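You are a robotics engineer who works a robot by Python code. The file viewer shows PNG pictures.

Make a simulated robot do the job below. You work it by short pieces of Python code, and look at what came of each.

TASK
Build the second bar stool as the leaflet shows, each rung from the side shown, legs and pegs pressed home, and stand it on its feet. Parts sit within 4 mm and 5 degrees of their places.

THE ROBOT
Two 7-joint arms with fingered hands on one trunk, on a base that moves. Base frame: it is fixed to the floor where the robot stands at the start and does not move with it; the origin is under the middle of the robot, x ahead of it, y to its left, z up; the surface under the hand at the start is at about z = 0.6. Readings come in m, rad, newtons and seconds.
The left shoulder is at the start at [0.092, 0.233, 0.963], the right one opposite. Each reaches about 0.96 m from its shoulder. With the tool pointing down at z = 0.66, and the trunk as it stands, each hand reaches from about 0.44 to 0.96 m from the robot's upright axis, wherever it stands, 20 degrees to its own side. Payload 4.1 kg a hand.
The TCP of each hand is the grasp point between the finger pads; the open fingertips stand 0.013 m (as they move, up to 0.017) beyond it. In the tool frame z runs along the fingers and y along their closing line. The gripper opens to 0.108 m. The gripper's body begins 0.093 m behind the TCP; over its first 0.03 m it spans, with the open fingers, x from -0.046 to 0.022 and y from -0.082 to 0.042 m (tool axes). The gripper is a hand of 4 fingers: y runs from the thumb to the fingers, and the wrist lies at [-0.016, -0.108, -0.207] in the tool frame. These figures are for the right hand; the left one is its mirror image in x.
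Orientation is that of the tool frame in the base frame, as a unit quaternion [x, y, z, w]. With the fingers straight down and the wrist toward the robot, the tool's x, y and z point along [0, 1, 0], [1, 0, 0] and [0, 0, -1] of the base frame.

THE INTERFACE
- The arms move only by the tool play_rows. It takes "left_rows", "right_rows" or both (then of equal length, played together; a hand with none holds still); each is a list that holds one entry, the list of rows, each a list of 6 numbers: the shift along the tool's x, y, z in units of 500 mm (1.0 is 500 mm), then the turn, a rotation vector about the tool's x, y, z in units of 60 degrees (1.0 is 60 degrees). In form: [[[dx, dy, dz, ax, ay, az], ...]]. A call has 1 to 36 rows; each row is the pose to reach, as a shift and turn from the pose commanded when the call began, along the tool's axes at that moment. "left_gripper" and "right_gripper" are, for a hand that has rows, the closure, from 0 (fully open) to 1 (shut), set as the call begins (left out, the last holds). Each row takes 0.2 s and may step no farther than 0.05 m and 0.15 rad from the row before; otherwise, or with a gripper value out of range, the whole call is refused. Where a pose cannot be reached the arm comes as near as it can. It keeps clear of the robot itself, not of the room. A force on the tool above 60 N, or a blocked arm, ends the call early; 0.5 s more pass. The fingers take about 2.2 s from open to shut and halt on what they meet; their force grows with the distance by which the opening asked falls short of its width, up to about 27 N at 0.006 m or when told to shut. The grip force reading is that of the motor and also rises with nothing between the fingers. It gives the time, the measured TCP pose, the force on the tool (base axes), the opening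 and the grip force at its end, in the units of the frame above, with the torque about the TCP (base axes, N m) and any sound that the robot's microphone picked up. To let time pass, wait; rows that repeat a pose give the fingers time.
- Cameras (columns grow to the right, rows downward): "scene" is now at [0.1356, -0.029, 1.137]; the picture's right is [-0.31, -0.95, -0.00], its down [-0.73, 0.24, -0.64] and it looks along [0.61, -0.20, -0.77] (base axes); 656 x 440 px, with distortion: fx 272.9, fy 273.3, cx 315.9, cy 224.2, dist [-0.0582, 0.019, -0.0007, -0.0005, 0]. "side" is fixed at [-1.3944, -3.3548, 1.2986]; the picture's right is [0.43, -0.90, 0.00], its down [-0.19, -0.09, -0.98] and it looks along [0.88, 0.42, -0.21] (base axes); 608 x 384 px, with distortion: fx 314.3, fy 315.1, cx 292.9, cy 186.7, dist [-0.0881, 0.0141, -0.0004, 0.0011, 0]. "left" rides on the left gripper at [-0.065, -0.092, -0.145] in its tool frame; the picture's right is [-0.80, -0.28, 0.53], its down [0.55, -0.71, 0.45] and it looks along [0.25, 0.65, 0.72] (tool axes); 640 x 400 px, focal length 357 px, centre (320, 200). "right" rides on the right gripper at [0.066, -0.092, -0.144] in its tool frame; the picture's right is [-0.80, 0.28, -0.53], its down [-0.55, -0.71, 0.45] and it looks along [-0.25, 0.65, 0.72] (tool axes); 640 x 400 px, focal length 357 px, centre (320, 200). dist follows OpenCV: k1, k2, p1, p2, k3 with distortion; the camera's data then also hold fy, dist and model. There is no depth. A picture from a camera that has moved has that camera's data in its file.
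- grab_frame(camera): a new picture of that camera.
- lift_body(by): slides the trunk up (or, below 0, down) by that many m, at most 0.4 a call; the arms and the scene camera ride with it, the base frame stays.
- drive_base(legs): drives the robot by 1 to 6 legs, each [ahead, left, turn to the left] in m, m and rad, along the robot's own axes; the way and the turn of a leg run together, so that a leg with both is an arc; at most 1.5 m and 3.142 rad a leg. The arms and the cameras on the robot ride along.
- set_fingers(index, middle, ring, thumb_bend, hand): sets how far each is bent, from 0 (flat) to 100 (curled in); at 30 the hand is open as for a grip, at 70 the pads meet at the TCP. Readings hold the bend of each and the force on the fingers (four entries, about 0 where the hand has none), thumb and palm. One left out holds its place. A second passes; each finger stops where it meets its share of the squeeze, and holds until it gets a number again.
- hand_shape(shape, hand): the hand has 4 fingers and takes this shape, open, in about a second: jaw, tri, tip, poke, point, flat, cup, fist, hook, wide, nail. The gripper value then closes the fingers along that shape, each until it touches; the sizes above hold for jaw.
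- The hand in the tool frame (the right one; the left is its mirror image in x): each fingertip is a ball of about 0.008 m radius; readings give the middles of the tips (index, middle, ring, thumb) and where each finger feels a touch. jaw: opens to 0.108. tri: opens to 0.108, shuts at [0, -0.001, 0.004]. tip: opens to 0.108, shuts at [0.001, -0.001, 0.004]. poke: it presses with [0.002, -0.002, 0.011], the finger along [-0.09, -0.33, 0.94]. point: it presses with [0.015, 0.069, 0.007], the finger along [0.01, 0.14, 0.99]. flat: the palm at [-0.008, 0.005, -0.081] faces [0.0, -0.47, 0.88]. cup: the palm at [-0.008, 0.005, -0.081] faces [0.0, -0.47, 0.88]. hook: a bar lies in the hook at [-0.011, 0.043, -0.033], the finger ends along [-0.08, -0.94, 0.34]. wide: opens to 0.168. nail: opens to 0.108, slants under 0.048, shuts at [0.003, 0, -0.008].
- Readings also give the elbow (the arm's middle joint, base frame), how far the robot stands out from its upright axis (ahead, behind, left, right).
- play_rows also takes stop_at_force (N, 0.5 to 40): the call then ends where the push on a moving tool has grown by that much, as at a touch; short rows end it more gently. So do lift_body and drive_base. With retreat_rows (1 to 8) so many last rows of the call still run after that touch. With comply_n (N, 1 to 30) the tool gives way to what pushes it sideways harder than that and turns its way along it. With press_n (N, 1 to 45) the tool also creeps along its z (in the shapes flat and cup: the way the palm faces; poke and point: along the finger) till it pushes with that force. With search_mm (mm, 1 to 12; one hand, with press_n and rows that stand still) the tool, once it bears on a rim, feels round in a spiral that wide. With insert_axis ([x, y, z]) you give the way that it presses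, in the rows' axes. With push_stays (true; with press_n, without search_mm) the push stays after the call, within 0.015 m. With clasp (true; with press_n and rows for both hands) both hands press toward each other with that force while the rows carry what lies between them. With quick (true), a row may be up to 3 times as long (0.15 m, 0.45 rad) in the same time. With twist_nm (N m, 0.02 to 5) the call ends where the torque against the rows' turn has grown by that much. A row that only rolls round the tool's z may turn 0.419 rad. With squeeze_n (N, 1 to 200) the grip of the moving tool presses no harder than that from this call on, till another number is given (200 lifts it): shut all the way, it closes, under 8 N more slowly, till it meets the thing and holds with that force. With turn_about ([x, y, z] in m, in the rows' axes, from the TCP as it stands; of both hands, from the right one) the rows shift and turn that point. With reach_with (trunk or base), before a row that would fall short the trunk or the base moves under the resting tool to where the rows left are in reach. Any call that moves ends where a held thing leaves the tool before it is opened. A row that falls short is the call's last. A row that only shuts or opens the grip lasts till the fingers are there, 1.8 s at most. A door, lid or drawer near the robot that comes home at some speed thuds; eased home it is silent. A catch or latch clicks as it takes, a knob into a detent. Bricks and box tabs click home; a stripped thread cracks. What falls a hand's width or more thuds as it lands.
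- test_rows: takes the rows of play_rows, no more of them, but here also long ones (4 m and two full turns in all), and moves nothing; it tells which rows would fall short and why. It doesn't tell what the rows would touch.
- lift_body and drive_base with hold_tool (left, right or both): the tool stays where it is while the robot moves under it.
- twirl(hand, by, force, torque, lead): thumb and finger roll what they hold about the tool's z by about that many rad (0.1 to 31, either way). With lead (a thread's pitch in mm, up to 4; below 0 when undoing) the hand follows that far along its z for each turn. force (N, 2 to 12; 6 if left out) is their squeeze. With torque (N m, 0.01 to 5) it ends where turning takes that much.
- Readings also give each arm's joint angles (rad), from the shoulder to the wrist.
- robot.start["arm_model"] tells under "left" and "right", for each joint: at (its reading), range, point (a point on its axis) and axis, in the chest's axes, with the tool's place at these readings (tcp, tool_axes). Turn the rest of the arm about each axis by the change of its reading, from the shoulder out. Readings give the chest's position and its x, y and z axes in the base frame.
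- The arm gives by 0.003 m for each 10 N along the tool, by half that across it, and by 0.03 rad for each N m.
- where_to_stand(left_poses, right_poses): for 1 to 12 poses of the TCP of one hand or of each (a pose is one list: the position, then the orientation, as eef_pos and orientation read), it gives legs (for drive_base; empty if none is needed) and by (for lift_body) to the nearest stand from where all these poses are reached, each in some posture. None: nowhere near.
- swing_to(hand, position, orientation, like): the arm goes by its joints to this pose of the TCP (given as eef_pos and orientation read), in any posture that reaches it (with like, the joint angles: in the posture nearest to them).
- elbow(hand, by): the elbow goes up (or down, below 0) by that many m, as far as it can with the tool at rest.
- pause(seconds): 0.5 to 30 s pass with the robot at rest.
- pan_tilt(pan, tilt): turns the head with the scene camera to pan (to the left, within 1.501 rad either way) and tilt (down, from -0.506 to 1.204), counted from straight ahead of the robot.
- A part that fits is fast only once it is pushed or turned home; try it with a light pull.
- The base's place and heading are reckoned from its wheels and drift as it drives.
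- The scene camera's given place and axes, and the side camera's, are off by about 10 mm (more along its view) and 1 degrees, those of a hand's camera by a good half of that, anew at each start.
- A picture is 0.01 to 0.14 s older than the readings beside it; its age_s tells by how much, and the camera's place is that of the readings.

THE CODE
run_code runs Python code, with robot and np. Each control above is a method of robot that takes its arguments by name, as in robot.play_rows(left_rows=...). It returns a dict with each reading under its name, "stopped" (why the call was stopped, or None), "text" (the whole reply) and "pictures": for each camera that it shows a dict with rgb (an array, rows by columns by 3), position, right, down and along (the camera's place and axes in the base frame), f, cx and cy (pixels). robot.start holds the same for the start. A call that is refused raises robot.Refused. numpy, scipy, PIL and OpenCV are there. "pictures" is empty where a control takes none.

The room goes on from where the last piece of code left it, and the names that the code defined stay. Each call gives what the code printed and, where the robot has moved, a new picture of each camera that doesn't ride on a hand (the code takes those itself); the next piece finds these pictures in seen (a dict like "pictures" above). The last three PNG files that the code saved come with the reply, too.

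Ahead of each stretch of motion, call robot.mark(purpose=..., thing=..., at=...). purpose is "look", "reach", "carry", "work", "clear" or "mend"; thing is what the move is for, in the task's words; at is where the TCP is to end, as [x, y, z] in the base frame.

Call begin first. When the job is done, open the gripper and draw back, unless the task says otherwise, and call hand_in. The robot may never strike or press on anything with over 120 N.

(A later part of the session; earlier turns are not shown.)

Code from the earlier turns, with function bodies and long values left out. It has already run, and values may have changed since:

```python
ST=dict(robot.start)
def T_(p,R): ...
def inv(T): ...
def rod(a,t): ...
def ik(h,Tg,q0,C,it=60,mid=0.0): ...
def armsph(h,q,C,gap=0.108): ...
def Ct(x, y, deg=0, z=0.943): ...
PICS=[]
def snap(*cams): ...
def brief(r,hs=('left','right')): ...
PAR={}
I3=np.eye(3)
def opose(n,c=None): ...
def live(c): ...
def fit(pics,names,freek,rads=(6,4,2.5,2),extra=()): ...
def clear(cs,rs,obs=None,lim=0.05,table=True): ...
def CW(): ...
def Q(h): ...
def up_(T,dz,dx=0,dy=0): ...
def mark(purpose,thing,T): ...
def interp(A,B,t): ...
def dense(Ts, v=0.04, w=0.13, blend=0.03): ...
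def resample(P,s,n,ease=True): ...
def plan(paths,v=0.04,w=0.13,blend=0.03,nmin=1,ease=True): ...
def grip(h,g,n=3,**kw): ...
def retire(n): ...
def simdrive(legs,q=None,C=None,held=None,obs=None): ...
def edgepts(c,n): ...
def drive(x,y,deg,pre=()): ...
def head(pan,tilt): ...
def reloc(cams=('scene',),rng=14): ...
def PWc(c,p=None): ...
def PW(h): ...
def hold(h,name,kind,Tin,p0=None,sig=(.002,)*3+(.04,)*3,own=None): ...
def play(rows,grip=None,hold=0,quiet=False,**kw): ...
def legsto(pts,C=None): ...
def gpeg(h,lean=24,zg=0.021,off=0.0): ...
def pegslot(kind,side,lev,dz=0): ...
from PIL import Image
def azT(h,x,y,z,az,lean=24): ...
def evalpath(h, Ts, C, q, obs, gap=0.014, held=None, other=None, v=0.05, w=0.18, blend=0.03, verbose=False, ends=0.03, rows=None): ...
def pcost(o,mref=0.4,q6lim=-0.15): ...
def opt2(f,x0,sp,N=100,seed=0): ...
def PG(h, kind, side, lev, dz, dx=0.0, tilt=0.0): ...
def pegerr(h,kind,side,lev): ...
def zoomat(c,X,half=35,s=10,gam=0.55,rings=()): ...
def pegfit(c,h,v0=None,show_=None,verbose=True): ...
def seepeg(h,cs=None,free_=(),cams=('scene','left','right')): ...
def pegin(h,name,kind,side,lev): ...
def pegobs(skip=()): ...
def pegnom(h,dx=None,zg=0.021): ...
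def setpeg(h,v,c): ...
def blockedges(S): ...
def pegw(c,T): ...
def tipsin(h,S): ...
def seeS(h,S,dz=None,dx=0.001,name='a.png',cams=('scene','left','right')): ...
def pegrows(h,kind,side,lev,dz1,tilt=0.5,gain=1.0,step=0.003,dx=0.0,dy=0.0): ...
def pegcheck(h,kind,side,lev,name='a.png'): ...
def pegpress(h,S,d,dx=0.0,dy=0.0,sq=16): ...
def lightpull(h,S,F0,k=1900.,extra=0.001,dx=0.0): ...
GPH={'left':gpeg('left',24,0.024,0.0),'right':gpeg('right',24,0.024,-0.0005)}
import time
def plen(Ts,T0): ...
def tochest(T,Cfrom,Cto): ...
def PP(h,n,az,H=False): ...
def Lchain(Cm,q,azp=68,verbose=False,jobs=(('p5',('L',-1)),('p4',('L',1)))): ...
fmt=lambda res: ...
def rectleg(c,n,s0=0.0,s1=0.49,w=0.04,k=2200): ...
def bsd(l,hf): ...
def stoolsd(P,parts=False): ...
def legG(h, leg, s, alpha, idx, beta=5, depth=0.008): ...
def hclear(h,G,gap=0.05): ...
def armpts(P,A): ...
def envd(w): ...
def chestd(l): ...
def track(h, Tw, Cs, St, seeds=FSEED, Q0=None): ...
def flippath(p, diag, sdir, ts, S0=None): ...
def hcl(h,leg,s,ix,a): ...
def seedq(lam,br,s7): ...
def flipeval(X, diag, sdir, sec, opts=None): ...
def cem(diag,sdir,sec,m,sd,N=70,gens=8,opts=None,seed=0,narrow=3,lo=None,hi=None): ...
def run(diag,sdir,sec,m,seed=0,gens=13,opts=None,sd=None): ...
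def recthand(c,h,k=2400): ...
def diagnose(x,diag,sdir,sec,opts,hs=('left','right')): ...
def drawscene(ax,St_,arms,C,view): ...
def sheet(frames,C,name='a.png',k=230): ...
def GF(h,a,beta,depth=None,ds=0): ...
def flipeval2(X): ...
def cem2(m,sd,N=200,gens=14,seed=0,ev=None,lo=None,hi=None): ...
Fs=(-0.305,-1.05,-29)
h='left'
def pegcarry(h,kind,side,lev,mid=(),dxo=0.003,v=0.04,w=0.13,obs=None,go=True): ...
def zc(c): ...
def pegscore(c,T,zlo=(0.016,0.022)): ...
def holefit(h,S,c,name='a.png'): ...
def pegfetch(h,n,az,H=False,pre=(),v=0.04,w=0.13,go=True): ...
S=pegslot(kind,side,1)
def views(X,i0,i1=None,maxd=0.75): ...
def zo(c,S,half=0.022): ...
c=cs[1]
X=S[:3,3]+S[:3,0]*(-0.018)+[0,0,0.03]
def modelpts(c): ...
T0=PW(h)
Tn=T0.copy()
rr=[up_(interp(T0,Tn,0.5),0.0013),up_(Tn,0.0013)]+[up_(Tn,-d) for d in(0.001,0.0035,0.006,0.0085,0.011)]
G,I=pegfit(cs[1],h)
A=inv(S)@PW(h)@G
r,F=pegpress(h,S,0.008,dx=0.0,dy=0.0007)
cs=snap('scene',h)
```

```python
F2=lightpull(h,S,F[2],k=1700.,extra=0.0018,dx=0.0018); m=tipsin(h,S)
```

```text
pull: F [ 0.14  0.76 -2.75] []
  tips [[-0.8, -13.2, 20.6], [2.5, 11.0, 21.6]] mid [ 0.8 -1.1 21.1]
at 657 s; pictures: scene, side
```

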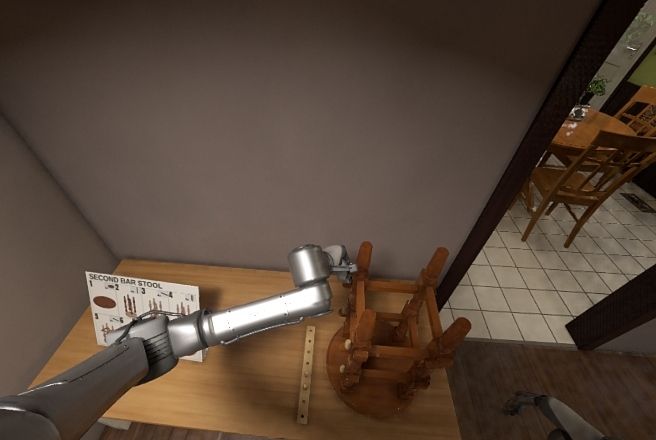

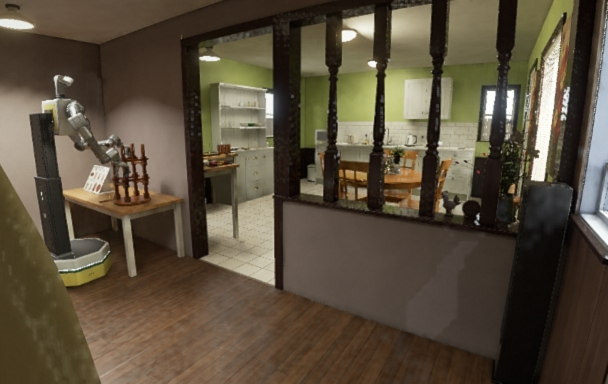

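```python
pegin('left','PL+1','L',1,1)
T0=PW(h); T1=up_(T0,0.018); T1[:3,3]+=S[:3,0]*0.006; Ta=up_(T0,-0.0008); Ta[:3,3]+=S[:3,0]*0.0005
mark('clear','peg',T1); r=play({h:[Ta,Ta,interp(Ta,T1,0.3),interp(Ta,T1,0.7),T1]},{h:0.77})
cs=snap('scene','left'); fit(cs,None,['dPL+1'],(3,2,2)); print(PAR['dPL+1']*1000)
c=cs[1]; X=S[:3,3]+[0,0,0.02]; Image.fromarray(np.hstack([zoomat(c,X,50,6,0.5),zoomat(c,X,50,6,0.5,pegw(c,S)+[(blockedges(S),(0,255,0))])])).save('b.png')
n='p3'; Ta=up_(PW(h),-0.015,-0.01,0.06); o=pegfetch(h,n,66,True,pre=[Ta],go=False); P=PP(h,n,66,True); C=CW(); obn=pegobs((n,)); qP=ik(h,P,o['q'],C)[0]; print(qP.round(2))
SgH=pegslot('H',1,1,0.021)@T_([0.003,0,0],I3)@GPH[h]
def mkH(x): return [up_(P,0.05),azT(h,*x[0:5]),azT(h,*x[5:10]),up_(SgH,0.004,0.014,0.008),SgH]
def f(x): Ts=mkH(x); return pcost(evalpath(h,Ts,C,qP,obn,gap=0.014,v=0.045,w=0.14,blend=0.025),0.4,-0.3 if False else 0.02)-0.7*plen(Ts,P)
xH,b=opt2(f,[0.25,-0.93,0.92,68,20,0.37,-1.0,1.07,40,18],[.03,.02,.04,10,5,.02,.02,.02,10,5],90); print(xH,b); o=evalpath(h,mkH(xH),C,qP,obn,gap=0.014,v=0.045,w=0.14,blend=0.025,verbose=True); print(o['Qs'][::2].round(2))
```

```text
t 660.0 stopped: None base [-0.0072, -0.5816, -0.143] chest z 1.4215
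  left [0.5614, -0.7526, 1.0115] F [-0.6, 0.4, -0.1] M [0.01, 0.02, -0.03] gap 0.0251 grip 0.0 ff [0.1, 0.1, 0.0, 0.0, 0.1, 0.1] q [0.641, 0.34, -1.07, 1.787, 0.211, -1.148, 1.44]
  err left [ 1.6  0.5 -2.1  1.5  1.8  1.2]
[]
pics [(497, 'scene'), (498, 'left')]
median resid 0.32 px 1250
[0.4852 0.0153 2.3366]
  l n13 m0.67 e0.0000 q6max-0.14 dq0.14 slack0.001 [ 0.3   0.37 -1.29  1.11  0.15 -0.14  1.03] {'L+1+1': (0.007, 0, 0), 'H+1': (0.015, 0, 0), 'p2': (0.023, 3, 13), 'PL+1': (0.009, 3, 0)}
[ 0.3   0.29 -1.3   0.91  0.18 -0.03  1.  ]
[  0.2596  -0.9484   0.8514  66.1486   8.8825   0.3658  -0.9881   1.0282  46.7177 -10.9773] -0.6309496759333394
  l n19 m0.47 e0.0001 q6max-0.03 dq0.31 slack0.000 [ 1.33  0.09 -1.18  0.69  2.04 -1.3  -0.84] {'L+1+1': (0.002, 0, 19), 'strip': (0.015, 3, 0), 'p2': (0.015, 3, 0)}
[[ 0.3   0.29 -1.3   0.91  0.18 -0.03  1.  ]
 [ 0.31  0.43 -1.29  1.26  0.13 -0.26  1.07]
 [ 0.43  0.49 -1.31  1.49  0.14 -0.54  1.1 ]
 [ 0.59  0.53 -1.33  1.63  0.21 -0.78  1.09]
 [ 0.8   0.54 -1.38  1.71  0.34 -0.9   0.98]
 [ 1.01  0.53 -1.41  1.72  0.49 -0.97  0.83]
 [ 1.16  0.53 -1.44  1.65  0.88 -0.82  0.53]
 [ 1.28  0.47 -1.45  1.48  1.46 -0.74  0.03]
 [ 1.3   0.32 -1.31  1.13  1.9  -0.98 -0.5 ]
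 [ 1.35  0.07 -1.16  0.6   2.04 -1.33 -0.89]]
at 660 s; pictures: scene, side, b.png
```

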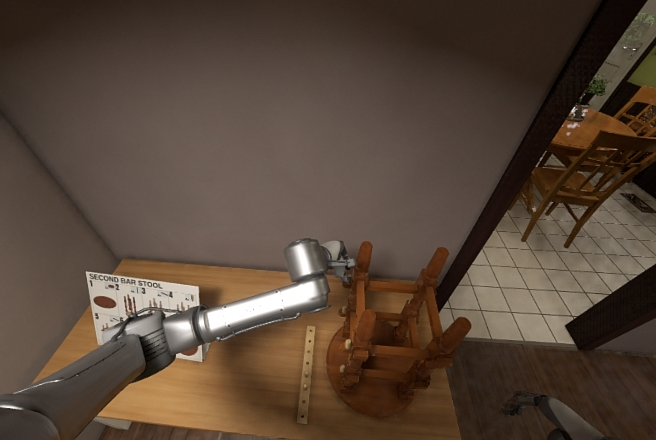

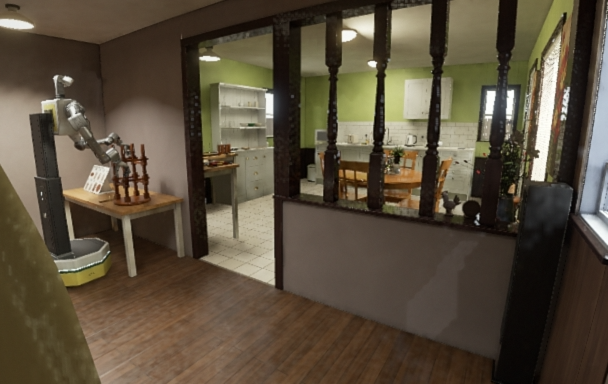

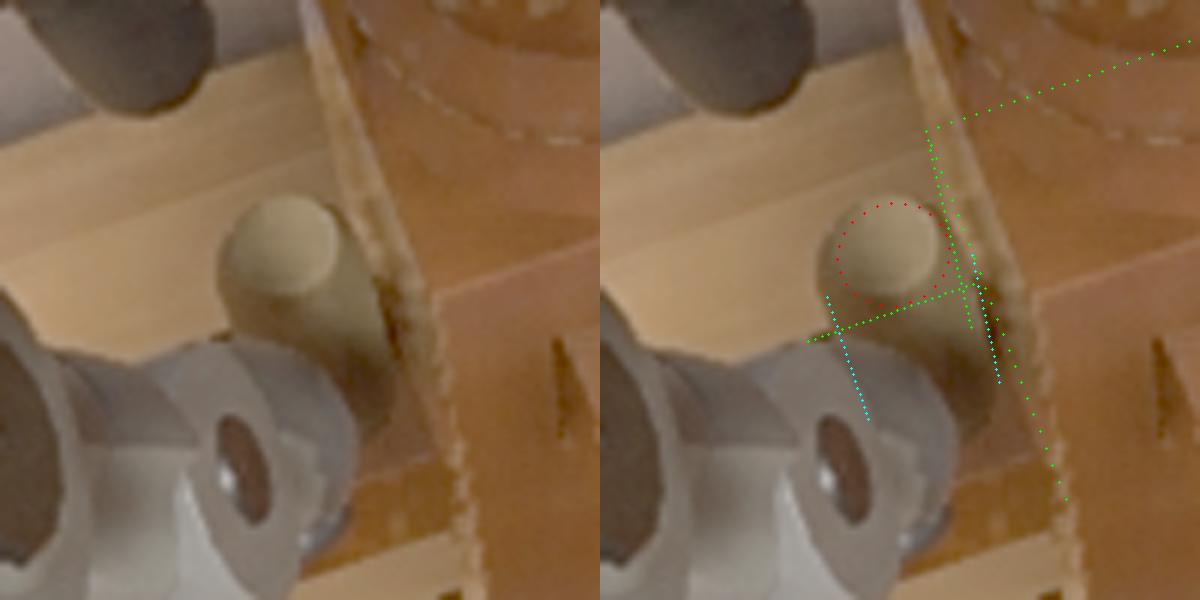

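```python
CFh=Ct(*Fs,1.42); t0=time.time()
P3=PP(h,'p3',66,True); ob3=pegobs(('p3',)); ob2=pegobs(('p3','p2'))
# carry pose for the drive: chest-frame pose that lands left of the rear leg
def mkA(x): return [up_(P3,0.05),tochest(azT(h,*x[0:5]),CFh,C)]
def mkB2(x): return [azT(h,*x[5:10]),up_(SgH,0.004,0.014,0.008),SgH]
legsF=legsto([Fs])
def fA(x,verbose=False):
    o=evalpath(h,mkA(x),C,qP,ob3,gap=0.014,v=0.045,w=0.14,blend=0.025,verbose=verbose); o2=evalpath(h,mkB2(x),CFh,o['q'],ob3,gap=0.014,v=0.045,w=0.14,blend=0.025,verbose=verbose)
    d=min([v[0] for v in clear(*armsph(h,o['q'],CFh,0.014),ob3,0.07).values()]+[0.07])
    if verbose: simdrive(legsF,{'left':o['q'],'right':Q('right')},held={},obs=ob3); return o2
    return pcost(o,0.4,0.02)+pcost(o2,0.5,-0.3)-0.7*(plen(mkA(x),P3)+plen(mkB2(x),azT(h,*x[0:5])))-20*(0.07-d)
xA,b=opt2(fA,[0.33,-0.93,1.02,45,10,0.37,-1.0,1.06,25,12],[.03,.02,.03,10,6,.02,.02,.02,10,6],90); print(xA,b,time.time()-t0); o2=fA(xA,True); qH=o2['q']
SgM=pegslot('H',-1,1,0.021)@T_([0.003,0,0],I3)@GPH[h]
for az in(60,45,30):
    P2=PP(h,'p2',az,True); print('az',az)
    o=evalpath(h,[up_(SgH,0.004,0.014,0.008),azT(h,*xA[5:10]),azT(h,0.28,-0.93,0.93,az-10,15),up_(P2,0.09,0,0.015),up_(P2,0.03),P2],CFh,qH,ob2,gap=0.026,v=0.045,w=0.14,blend=0.025,verbose=True)
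    o=evalpath(h,[up_(P2,0.05),azT(h,0.28,-0.93,0.93,az-10,15),azT(h,0.39,-1.0,1.07,20,15),azT(h,0.39,-1.15,1.07,3,20),up_(SgM,0.006,0.025,0.02),SgM],CFh,o['q'],ob2,gap=0.014,v=0.045,w=0.14,blend=0.025,verbose=True)
```

```text
min dist to table legs 0.471
[ 0.3717 -0.9105  1.0108 60.6674  7.2656  0.391  -0.9986  1.0779 14.9997  1.8301] -0.8993486513512112 18.299734592437744
  l n15 m0.52 e0.0001 q6max-0.03 dq0.21 slack0.001 [ 0.33  1.49 -1.03  1.99  0.45 -0.48  1.29] {'strip': (0.015, 3, 0), 'p2': (0.015, 3, 0)}
  l n11 m0.52 e0.0002 q6max-0.33 dq0.34 slack0.001 [ 1.1   1.14 -1.38  1.5   2.33 -0.92 -0.76] {'L+1+1': (0.002, 0, 11)}
  drive [[-0.017 -0.06  -0.569]] {}
az 60
  l n18 m0.52 e0.0001 q6max0.10 dq0.50 slack0.001 [-0.23  0.56 -0.72  1.17 -0.01  0.1   1.01] {'L+1+1': (0.002, 0, 0), 'strip': (0.015, 3, 18)}
  l n20 m0.24 e0.0001 q6max0.86 dq0.74 slack0.001 [ 1.49  0.68 -2.31  1.1   0.26  0.79  1.7 ] {'L+1-1': (0.002, 0, 20), 'strip': (0.015, 3, 0)}
az 45
  l n17 m0.53 e0.0001 q6max0.17 dq0.31 slack0.001 [-0.03  0.74 -1.12  1.22  0.55  0.17  0.61] {'L+1+1': (0.002, 0, 0), 'strip': (0.015, 3, 17)}
  l n20 m0.19 e0.0001 q6max0.86 dq0.55 slack0.001 [ 1.51  0.67 -2.36  1.11  0.32  0.79  1.67] {'L+1-1': (0.002, 0, 20), 'strip': (0.015, 3, 0)}
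az 30
  l n17 m0.54 e0.0002 q6max-0.06 dq0.25 slack0.001 [ 0.05  0.75 -0.89  1.22  2.04 -0.39 -1.09] {'L+1+1': (0.002, 0, 0), 'strip': (0.015, 3, 17)}
  l n20 m0.63 e0.0001 q6max-0.08 dq0.18 slack0.001 [ 1.17  0.75 -1.27  1.24  2.11 -0.94 -0.52] {'L+1-1': (0.002, 0, 20), 'strip': (0.015, 3, 0)}
at 660 s; pictures: none, as the robot has not moved
```

```python
n='p3'; Ta=up_(PW(h),-0.015,-0.01,0.06); cs,o_=pegfetch(h,n,66,True,pre=[Ta])
```

```text
l n13 m0.67 e0.0000 q6max-0.14 dq0.14 slack0.001 [ 0.3   0.37 -1.29  1.11  0.15 -0.14  1.03] {'L+1+1': (0.007, 0, 0), 'H+1': (0.015, 0, 0), 'p2': (0.023, 3, 13), 'PL+1': (0.009, 3, 0)}
t 663.8 stopped: None base [-0.0072, -0.5816, -0.143] chest z 1.421
  left [0.434, -0.6187, 0.6785] F [-1.1, -1.2, 0.0] M [0.01, 0.03, -0.01] gap 0.025 grip 0.0 ff [0.0, 0.0, 0.0, 0.1, 0.0, 0.0] q [0.298, 0.368, -1.279, 1.115, 0.176, -0.148, 1.0]
  err left [-3.6 -1.  -1.8 -3.8 -0.2  1.8]
[]
pics [(499, 'scene'), (500, 'left')]
median resid 0.24 px 1171
[ 1.07  2.8  -1.44  0.03  0.24  0.15]
pics [(501, 'scene'), (502, 'left')]
median resid 0.24 px 1114
  off [-1.11  0.57  1.42 -0.05  0.2   0.15] [0.2, 0.6, 0.1]
  peg shift [-0.4  0. ] offset from pinch (x,y,z) mm [1.3 1.  0.9]
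at 665 s; pictures: scene, side, a.png
```

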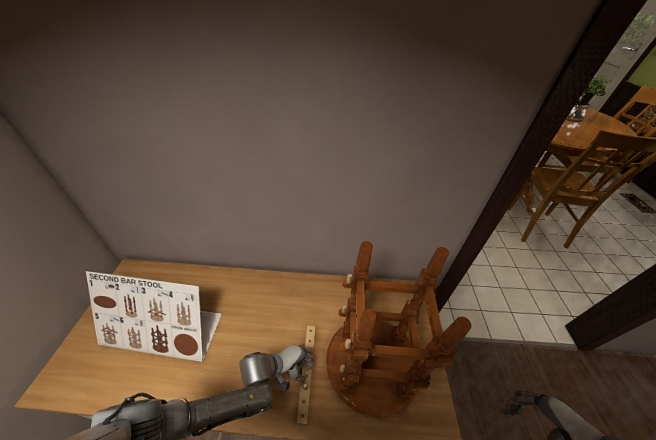

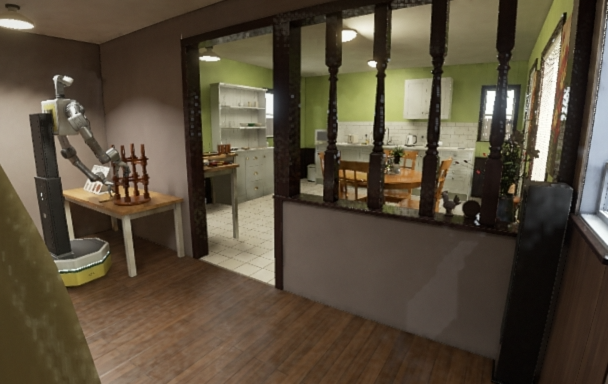

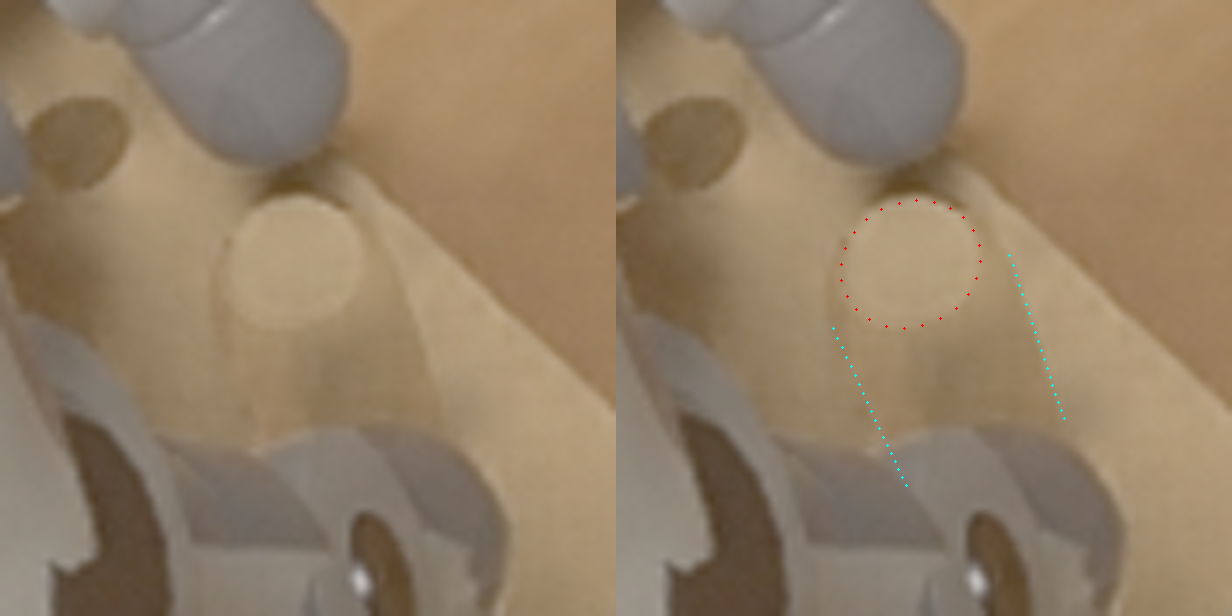

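```python
r=grip(h,1.0,2,squeeze_n=10); retire(n); hold(h,n,'peg',pegnom(h,o_[0]-0.001,0.024-o_[2])); _=pegnom(h)
T0=PW(h); C=CW(); Ts=[up_(T0,0.05),tochest(azT(h,*xA[0:5]),CFh,C)]
D=dense([up_(T0,0.016)]+Ts,0.04,0.13,0.025); nn=int(np.ceil(D[1][-1]+1.5)); rows=[up_(T0,0.006),up_(T0,0.016)]+resample(D[0],D[1],nn,True)
o=evalpath(h,None,C,Q(h),pegobs(),gap=0.014,verbose=True,rows=rows); assert o['slack']>-0.003 and o['dq']<0.4
mark('carry','peg',SgH); r=play({h:rows}); _=pegnom(h)
legs=legsto([Fs]); simdrive(legs,held={},obs=pegobs())
r=drive(*Fs); head(0.3,0.75); cs=reloc(('scene','left')); cs,I=seepeg(h,cs); Image.fromarray(I).save('a.png'); _=pegnom(h)
```

```text
t 666.6 stopped: None base [-0.0072, -0.5816, -0.143] chest z 1.421
  left [0.4304, -0.6211, 0.6452] F [0.1, 0.5, -0.4] M [0.06, 0.0, -0.01] gap 0.0084 grip 9.7 ff [9.2, 0.1, 0.1, 0.1, 9.2, 0.0] q [0.302, 0.284, -1.288, 0.923, 0.209, -0.03, 0.956]
  tips [[-0.0005, 0.0095, 0.0044], [0.0085, -0.004, -0.059], [0.0264, -0.0072, -0.0668], [0.0, -0.0157, 0.0033]] ['left_mean force: [0.16, -0.08, 0.22]', 'left_touch: [[-0.0005, 0.0052, 0.0037], -, -, [0.0001, -0.0092, 0.003]]', 'right_mean force: [-0.16, 0.11, -0.12]']
  dx from touch 0.5
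  l n18 m0.52 e0.0002 q6max-0.03 dq0.17 slack0.000 [ 0.31  1.48 -0.99  1.99  0.47 -0.49  1.26] {'strip': (0.016, 3, 0), 'p2': (0.016, 3, 1)}
t 670.7 stopped: None base [-0.0072, -0.5816, -0.143] chest z 1.4219
  left [0.5737, -0.2099, 1.0099] F [-0.6, -0.2, 0.4] M [0.01, -0.01, 0.02] gap 0.0078 grip 4.3 ff [4.2, 0.0, 0.0, 0.1, 4.4, 0.0] q [0.311, 1.499, -1.014, 1.997, 0.461, -0.476, 1.279]
  err left [ 3.3 -1.4  1.9  3.5 -5.9  0.8]
[]
  dx from touch 0.8
  min dist to table legs 0.471
  drive [[-0.016 -0.062 -0.569]] {}
t 672.9 stopped: None base [-0.0479, -0.6305, -0.729] chest z 1.4215
  left [0.6426, -0.6419, 1.0108] F [-0.2, 0.2, 0.5] M [-0.04, 0.04, -0.03] gap 0.0078 grip 4.5 ff [4.1, 0.1, 0.0, 0.0, 4.3, 0.0] q [0.297, 1.494, -1.0, 1.997, 0.44, -0.482, 1.299]
  right [-0.1693, -1.1408, 0.9009] F [0.7, -0.2, 0.3] M [0.02, 0.0, 0.03] gap 0.0455 grip 0.1 ff [0.0, 0.1, 0.0, 0.1, 0.1, 0.0] q [-0.759, 1.215, -0.361, 1.854, -0.25, 0.098, 1.513]
[] [-0.3064 -1.0475  1.4215]
head [0.302, 0.752] 674.1
pics [(503, 'scene'), (504, 'left')]
median resid 0.29 px 1152
stop13 [0.0026 0.0127 0.0702] was [0.0026 0.0141 0.061 ] sd [0.0005 0.0008 0.0013] chest [-0.3073 -1.0499  1.4208] -29.55
median resid 0.26 px 1146
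  pegfit left dx 1.9 dy 0.0 grip z 19.5 pivot -0.5 roll -0.1
  dx from touch 3.6
at 674 s; pictures: scene, side, a.png
```

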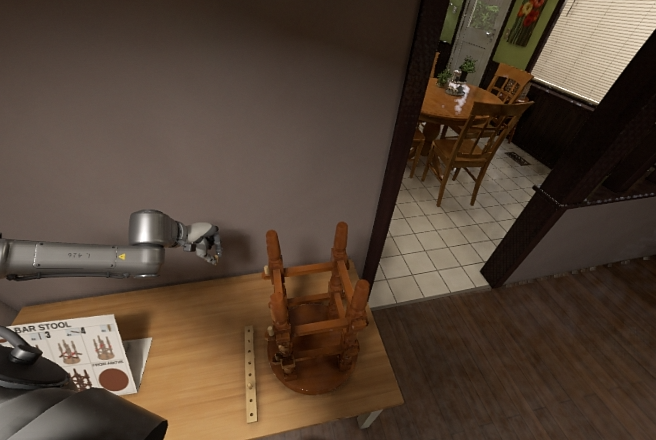

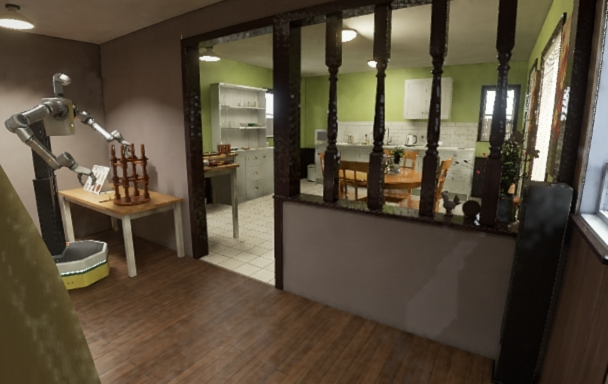

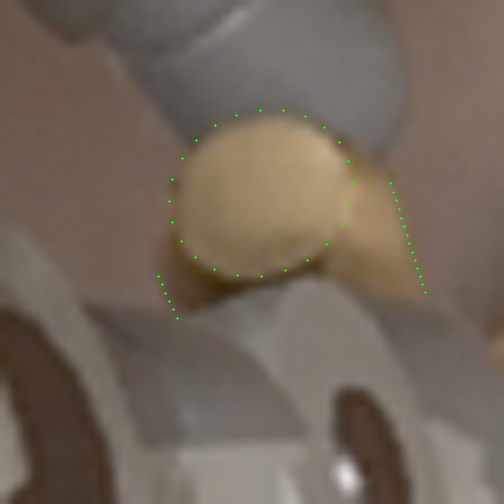

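```python
setpeg(h,(2.5,0.0,22.0,-0.5),cs[1]); kind,side='H',1; S=pegslot(kind,side,1); Sg=PG(h,kind,side,1,0.022,0.0025,0.5)
Ts=[azT(h,*xA[5:10]),up_(Sg,0.004,0.014,0.008),Sg]
o=evalpath(h,Ts,CW(),Q(h),pegobs(),gap=0.014,v=0.045,w=0.14,blend=0.025,verbose=True); assert o['slack']>-0.003 and o['dq']<0.45
mark('carry','peg',Sg); r=play(plan({h:Ts},v=0.045,w=0.14,blend=0.025)); cs,A=pegcheck(h,kind,side,1); print(ST['left_touch'],ST['left_fingertips']); _=pegnom(h)
```

```text
l n11 m0.52 e0.0002 q6max-0.32 dq0.35 slack0.001 [ 1.09  1.15 -1.36  1.49  2.33 -0.93 -0.76] {'L+1+1': (-0.001, 0, 11)}
t 676.8 stopped: None base [-0.0479, -0.6304, -0.729] chest z 1.4183
  left [0.5795, -0.8051, 1.0528] F [1.1, -0.6, -0.5] M [0.0, 0.02, -0.04] gap 0.0088 grip 4.6 ff [4.0, 0.0, 0.1, 0.0, 4.5, 0.0] q [1.051, 1.161, -1.302, 1.524, 2.292, -0.944, -0.724]
  err left [ 0.4  1.7 -1.4  1.2  0.2 -4.6]
[]
pics [(505, 'scene'), (506, 'left'), (507, 'right')]
median resid 0.41 px 1720
  pegfit left dx 0.5 dy -0.1 grip z 23.8 pivot -0.8 roll -0.1
  peg: tip [ 0.2 -3.3 10.2] underside [ 0.2 -3.3 21.2] tilt x,y [ 0.2 -0. ]
  tips [[-0.8, -14.8, 44.0], [0.4, 8.5, 45.9]] mid [-0.2 -3.2 44.9]
[[0.0001, 0.0049, 0.0034], None, None, [-0.0001, -0.0088, 0.0025]] [[-0.0009, 0.0092, 0.0051], [0.0087, -0.0032, -0.0615], [0.0271, -0.005, -0.0703], [-0.0006, -0.0141, 0.0029]]
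  dx from touch 2.2
at 677 s; pictures: scene, side, a.png
```

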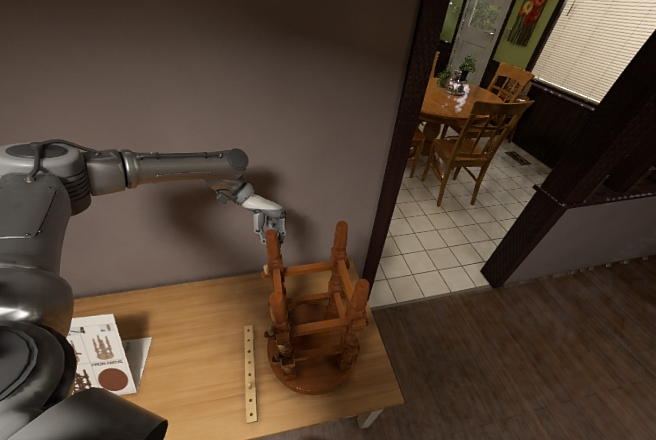

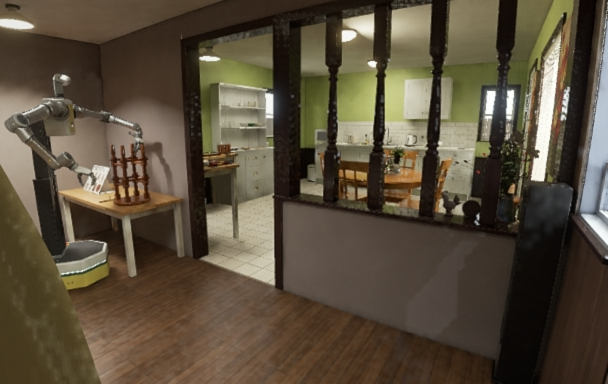

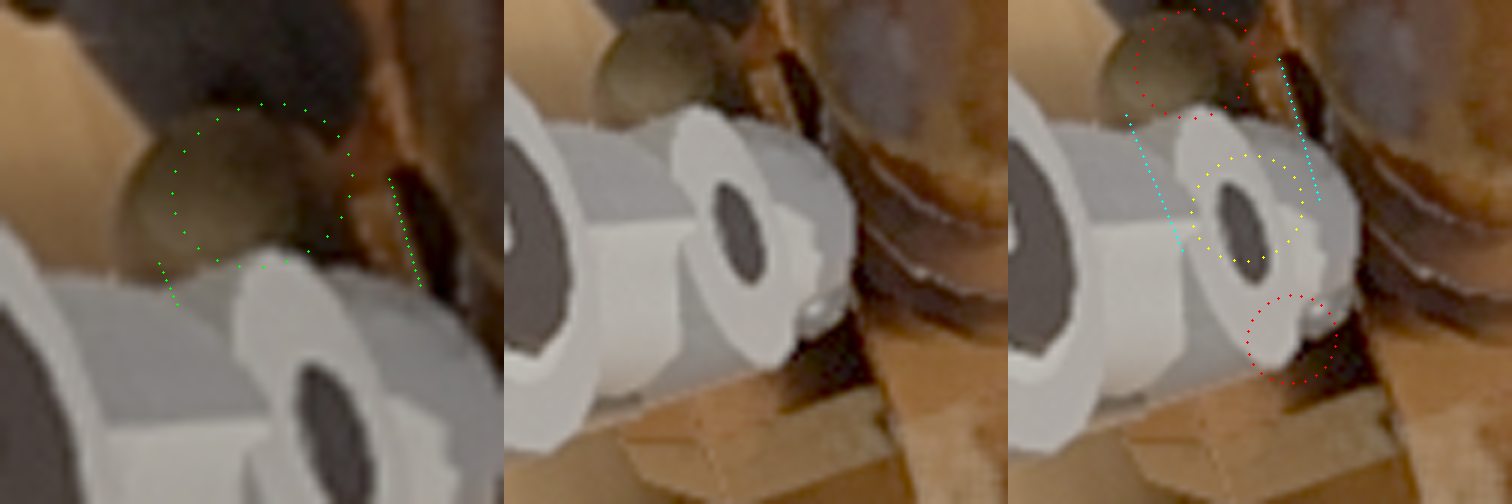

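```python
def pegfit2(c,h,m,sg=(.0015,.0003,.0012,.06,.012),name='a.png',S=None):
    tips=np.array(c['st'][h+'_fingertips']); mid=(tips[0]+tips[3])/2; Rn=inv(gpeg(h,24,0,0))[:3,:3]; Tt=PWc(c); m=np.array(m,float); sg=np.array(sg)
    def G(v): return T_(mid,Rn@rod([0,1,0],v[3])@rod([1,0,0],v[4]))@T_([v[0],v[1],-v[2]],I3)
    sc=lambda v:pegscore(c,Tt@G(v),(0.018,0.023))-0.5*(((v-m)/sg)**2).sum()
    rs=np.random.RandomState(0); pop=[(sc(m),m)]
    for i in range(500): v=m+sg*rs.randn(5); pop.append((sc(v),v))
    for s_ in(.4,.2,.1,.05):
        pop.sort(key=lambda x:-x[0]); pop=pop[:8]
        for i in range(200): v=pop[i%8][1]+sg*s_*rs.randn(5); pop.append((sc(v),v))
    v=max(pop,key=lambda x:x[0])[1]; print('  pegfit2 dx %.1f dy %.1f z %.1f pivot %.1f roll %.1f'%(v[0]*1e3,v[1]*1e3,v[2]*1e3,np.degrees(v[3]),np.degrees(v[4])))
    X=(Tt@G(v)@np.array([0,0,0.024,1]))[:3]; Image.fromarray(np.hstack([zoomat(c,X,32,10,0.45),zoomat(c,X,32,10,0.45,pegw(c,Tt@G(v)))])).save(name); return v
v=pegfit2(cs[1],h,[0.0027,0,0.0228,0,0]); print(PAR['pic506']*1000)
v0=pegfit2(PICS[504],h,[0.0027,0,0.0228,0,0],name='b.png')
```

```text
pegfit2 dx 3.0 dy -0.1 z 22.4 pivot -1.4 roll -0.2
[-0.3135  0.6308  0.9817 -3.6276  6.5785  0.6811]
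  pegfit2 dx 2.0 dy -0.2 z 21.3 pivot -1.9 roll -0.0
at 677 s; pictures: a.png, b.png
```

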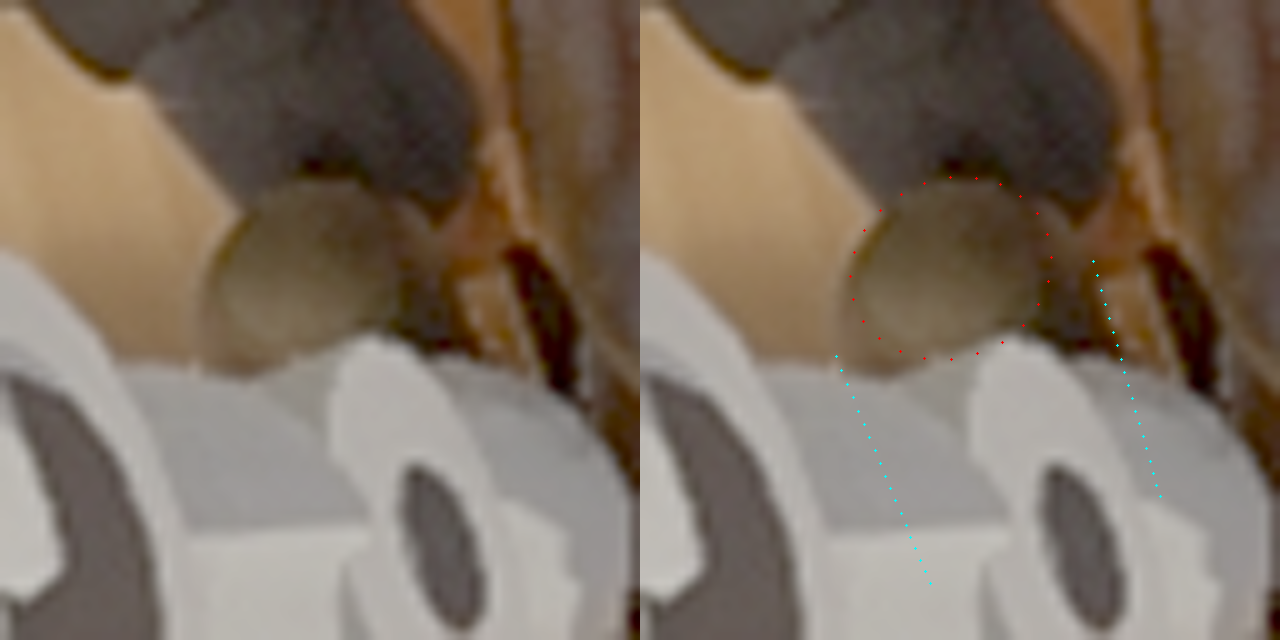

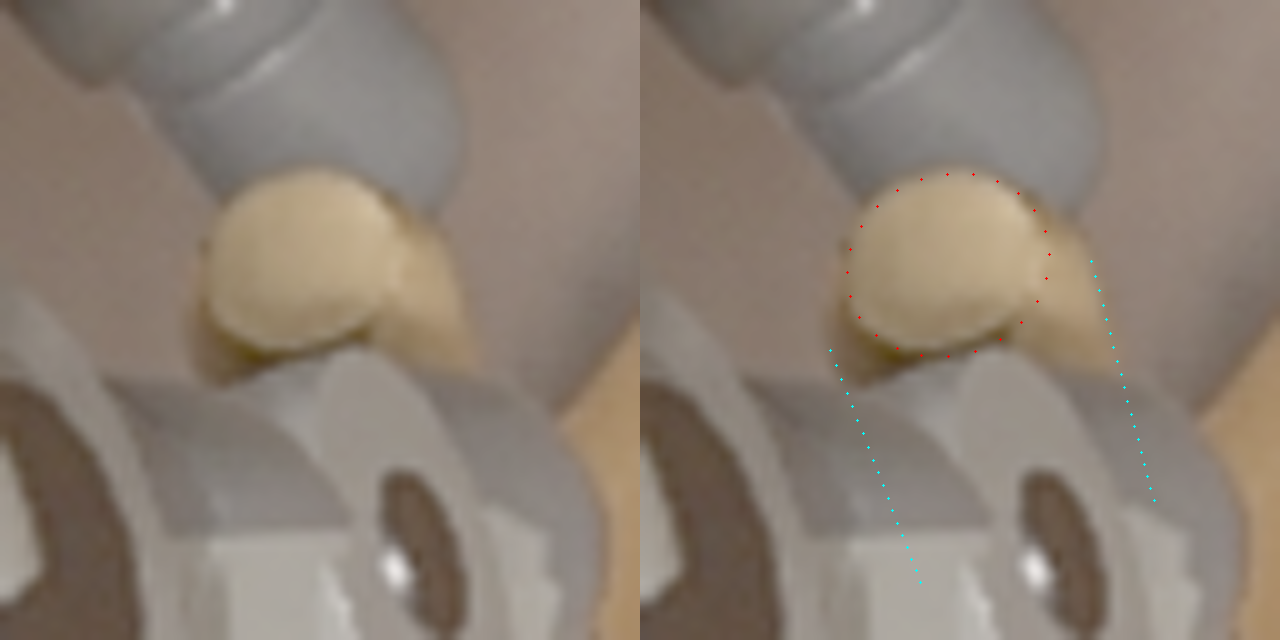

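```python
c=cs[1]; fit(cs,[n_ for n_ in live(c) if not n_.startswith('h_')],[],(3,2,2)); print(PAR['pic506']*1000)
setpeg(h,(3.3,-0.1,22.4,-0.8),c); A=pegerr(h,kind,side,1)
def modelpts(c,names):
    return np.vstack([edgepts(c,n)[0]@opose(n)[:3,:3].T+opose(n)[:3,3] for n in names])
X=S[:3,3]+S[:3,0]*(-0.022)+S[:3,1]*0.015+[0,0,0.0]
Image.fromarray(np.hstack([zoomat(c,X,100,4,0.5),zoomat(c,X,100,4,0.5,[(modelpts(c,('L+1+1','H+1','L+1','PL+1')),(0,255,0))])])).save('a.png')
```

```text
median resid 0.36 px 1815
[ 0.9551  2.104  -0.2018 -1.9004  3.7019 -1.3623]
  peg: tip [ 2.6 -1.5 11.5] underside [ 2.7 -1.5 22.5] tilt x,y [ 0.2 -0. ]
at 677 s; pictures: a.png
```

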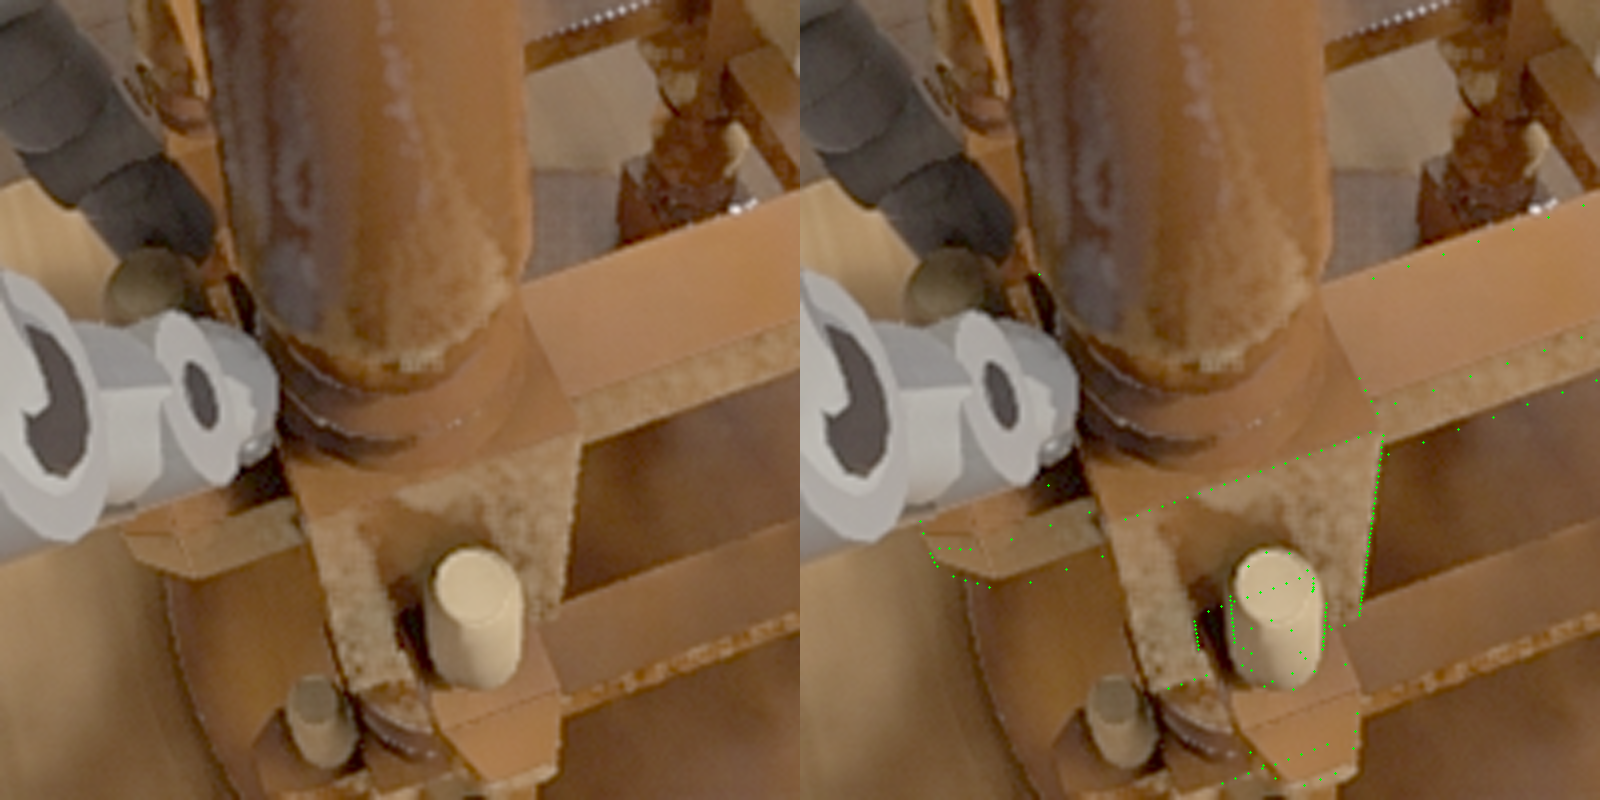

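```python
rr=pegrows(h,kind,side,1,0.003,tilt=0.2,gain=1.0,dx=-0.0004,dy=-0.0012); mark('work','peg into the rung',rr[-1]); r=play({h:rr},stop_at_force=4.5)
print(ST['left_touch']); cs=snap('scene',h); fit(cs,[n_ for n_ in live(cs[1]) if not n_.startswith('h_')],[],(3,2,2)); m=tipsin(h,S); v=pegfit2(cs[1],h,[0.0035,0,0.0224,0,0]); _=pegnom(h)
```

```text
t 679.2 stopped: stopped in row 8 (left hand): the force on the tool changed by as much as was asked; the commanded pose now lies on the row's line, as far along as the tool got base [-0.0479, -0.6304, -0.729] chest z 1.4169
  left [0.5777, -0.8036, 1.0354] F [-0.8, 0.4, -0.7] M [-0.02, -0.01, 0.0] gap 0.0091 grip 10.3 ff [9.0, 0.0, 0.0, 0.0, 9.5, 0.0] q [1.021, 1.141, -1.297, 1.508, 2.278, -0.929, -0.738]
  err left [-1.2  0.4 -2.9  0.7  0.2 -6.5]
["stopped in row 8 (left hand): the force on the tool changed by as much as was asked; the commanded pose now lies on the row's line, as far along as the tool got"]
[[0.0007, 0.0046, 0.0047], None, None, [0.0, -0.0078, 0.0019]]
pics [(508, 'scene'), (509, 'left')]
median resid 0.36 px 1656
  tips [[-3.6, -14.1, 27.5], [-1.7, 9.8, 28.8]] mid [-2.7 -2.2 28.1]
  pegfit2 dx 2.8 dy -0.1 z 22.8 pivot -1.6 roll -0.1
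  dx from touch 1.7
at 679 s; pictures: scene, side, a.png
```

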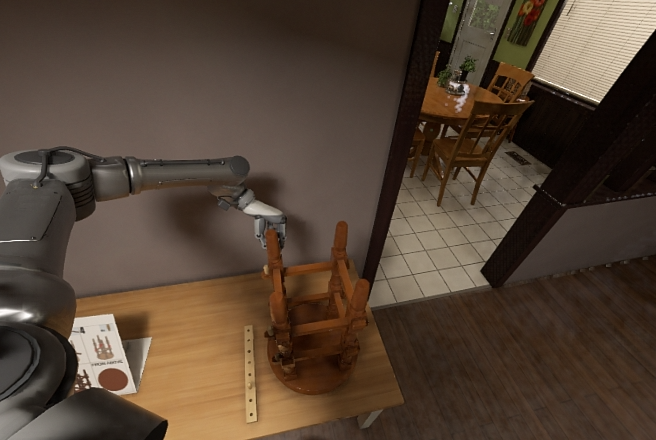

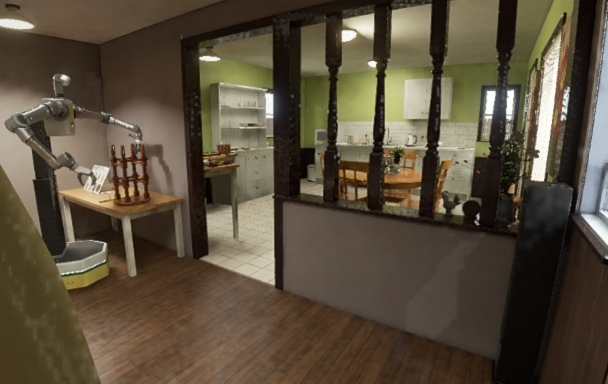

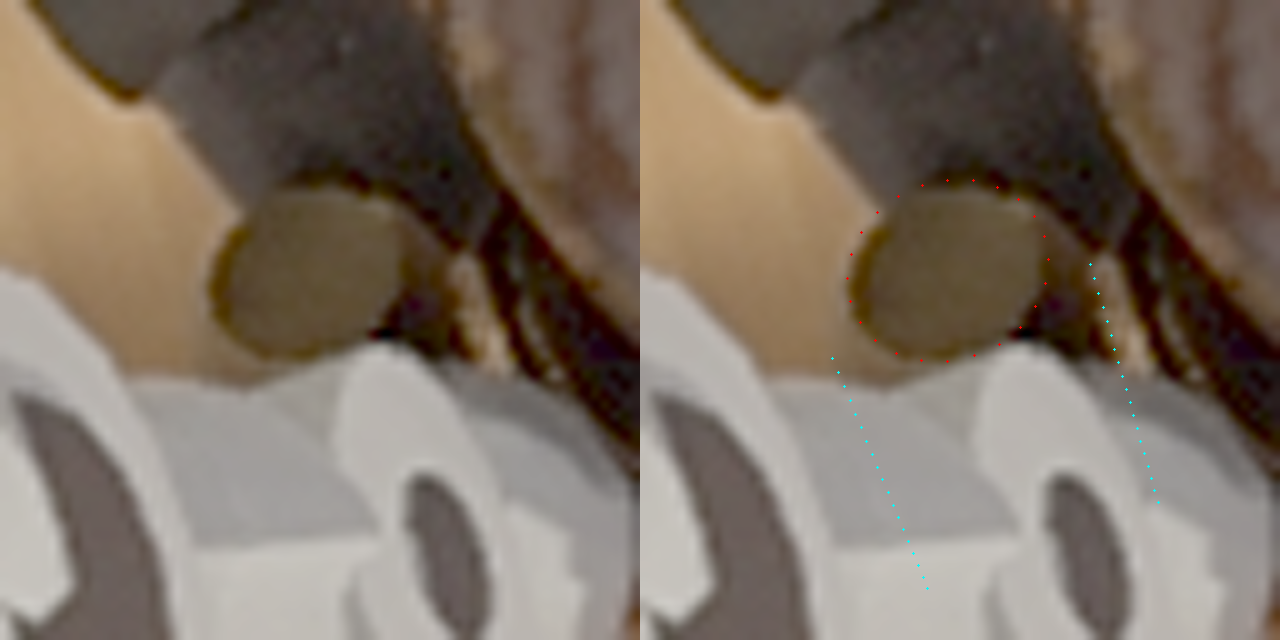

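```python
import inspect
print(h,kind,side)
print(S)
brief(ST) if False else None
print(PW('left'))
```

```text
left H 1
[[ 0.9999  0.0172  0.      0.341 ]
 [-0.0172  0.9999  0.     -1.0828]
 [ 0.      0.      1.      1.0037]
 [ 0.      0.      0.      1.    ]]
[[ 0.9069 -0.0128 -0.4212  0.3401]
 [-0.0115 -0.9999  0.0057 -1.0867]
 [-0.4213 -0.0003 -0.9069  1.0339]
 [ 0.      0.      0.      1.    ]]
at 679 s; pictures: none, as the robot has not moved
```

```python
cs,m=seeS(h,S,0.0055); c=[c for c in cs if c['cam']==h][0]; T=holefit(h,S,c,'b.png')
print(ST['left_opening'] if 'left_opening' in ST else [k for k in ST if 'left' in k])
```

```text
pics [(510, 'scene'), (511, 'left'), (512, 'right')]
median resid 0.36 px 1786
  tips [[-3.6, -14.1, 27.5], [-1.7, 9.8, 28.7]] mid [-2.6 -2.1 28.1]
  holefit: at hole [-0.2 -1. ] dz 5.3 tilt out 0.6 side 2.0 pinch in peg frame [-2.7 -0.2 22.8]
['left_eef_pos', 'left_orientation', 'left_ft_force', 'left_moment', 'left_finger_gap', 'left_gripper_force', 'left_shape', 'left_bend', 'left_finger forces', 'left_fingertips', 'left_joint angles', 'left_elbow', 'trunk travel left (down, up)', 'the left forearm leant on something, up to 34 N', 'stopped (left hand)', "left joints allow a turn about the tool's z of", 'left_mean force', 'stopped in row 9 (left hand)', 'stopped in row 4 (left hand)', 'left hand out of reach, approached as far as the arm can', 'stopped in row 7 (left hand)', 'stopped in row 6 (left hand)', 'stopped in row 5 (left hand)', 'stopped in row 14 (left hand)', 'stopped in row 8 (left hand)', 'left_touch']
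at 679 s; pictures: a.png, b.png
```

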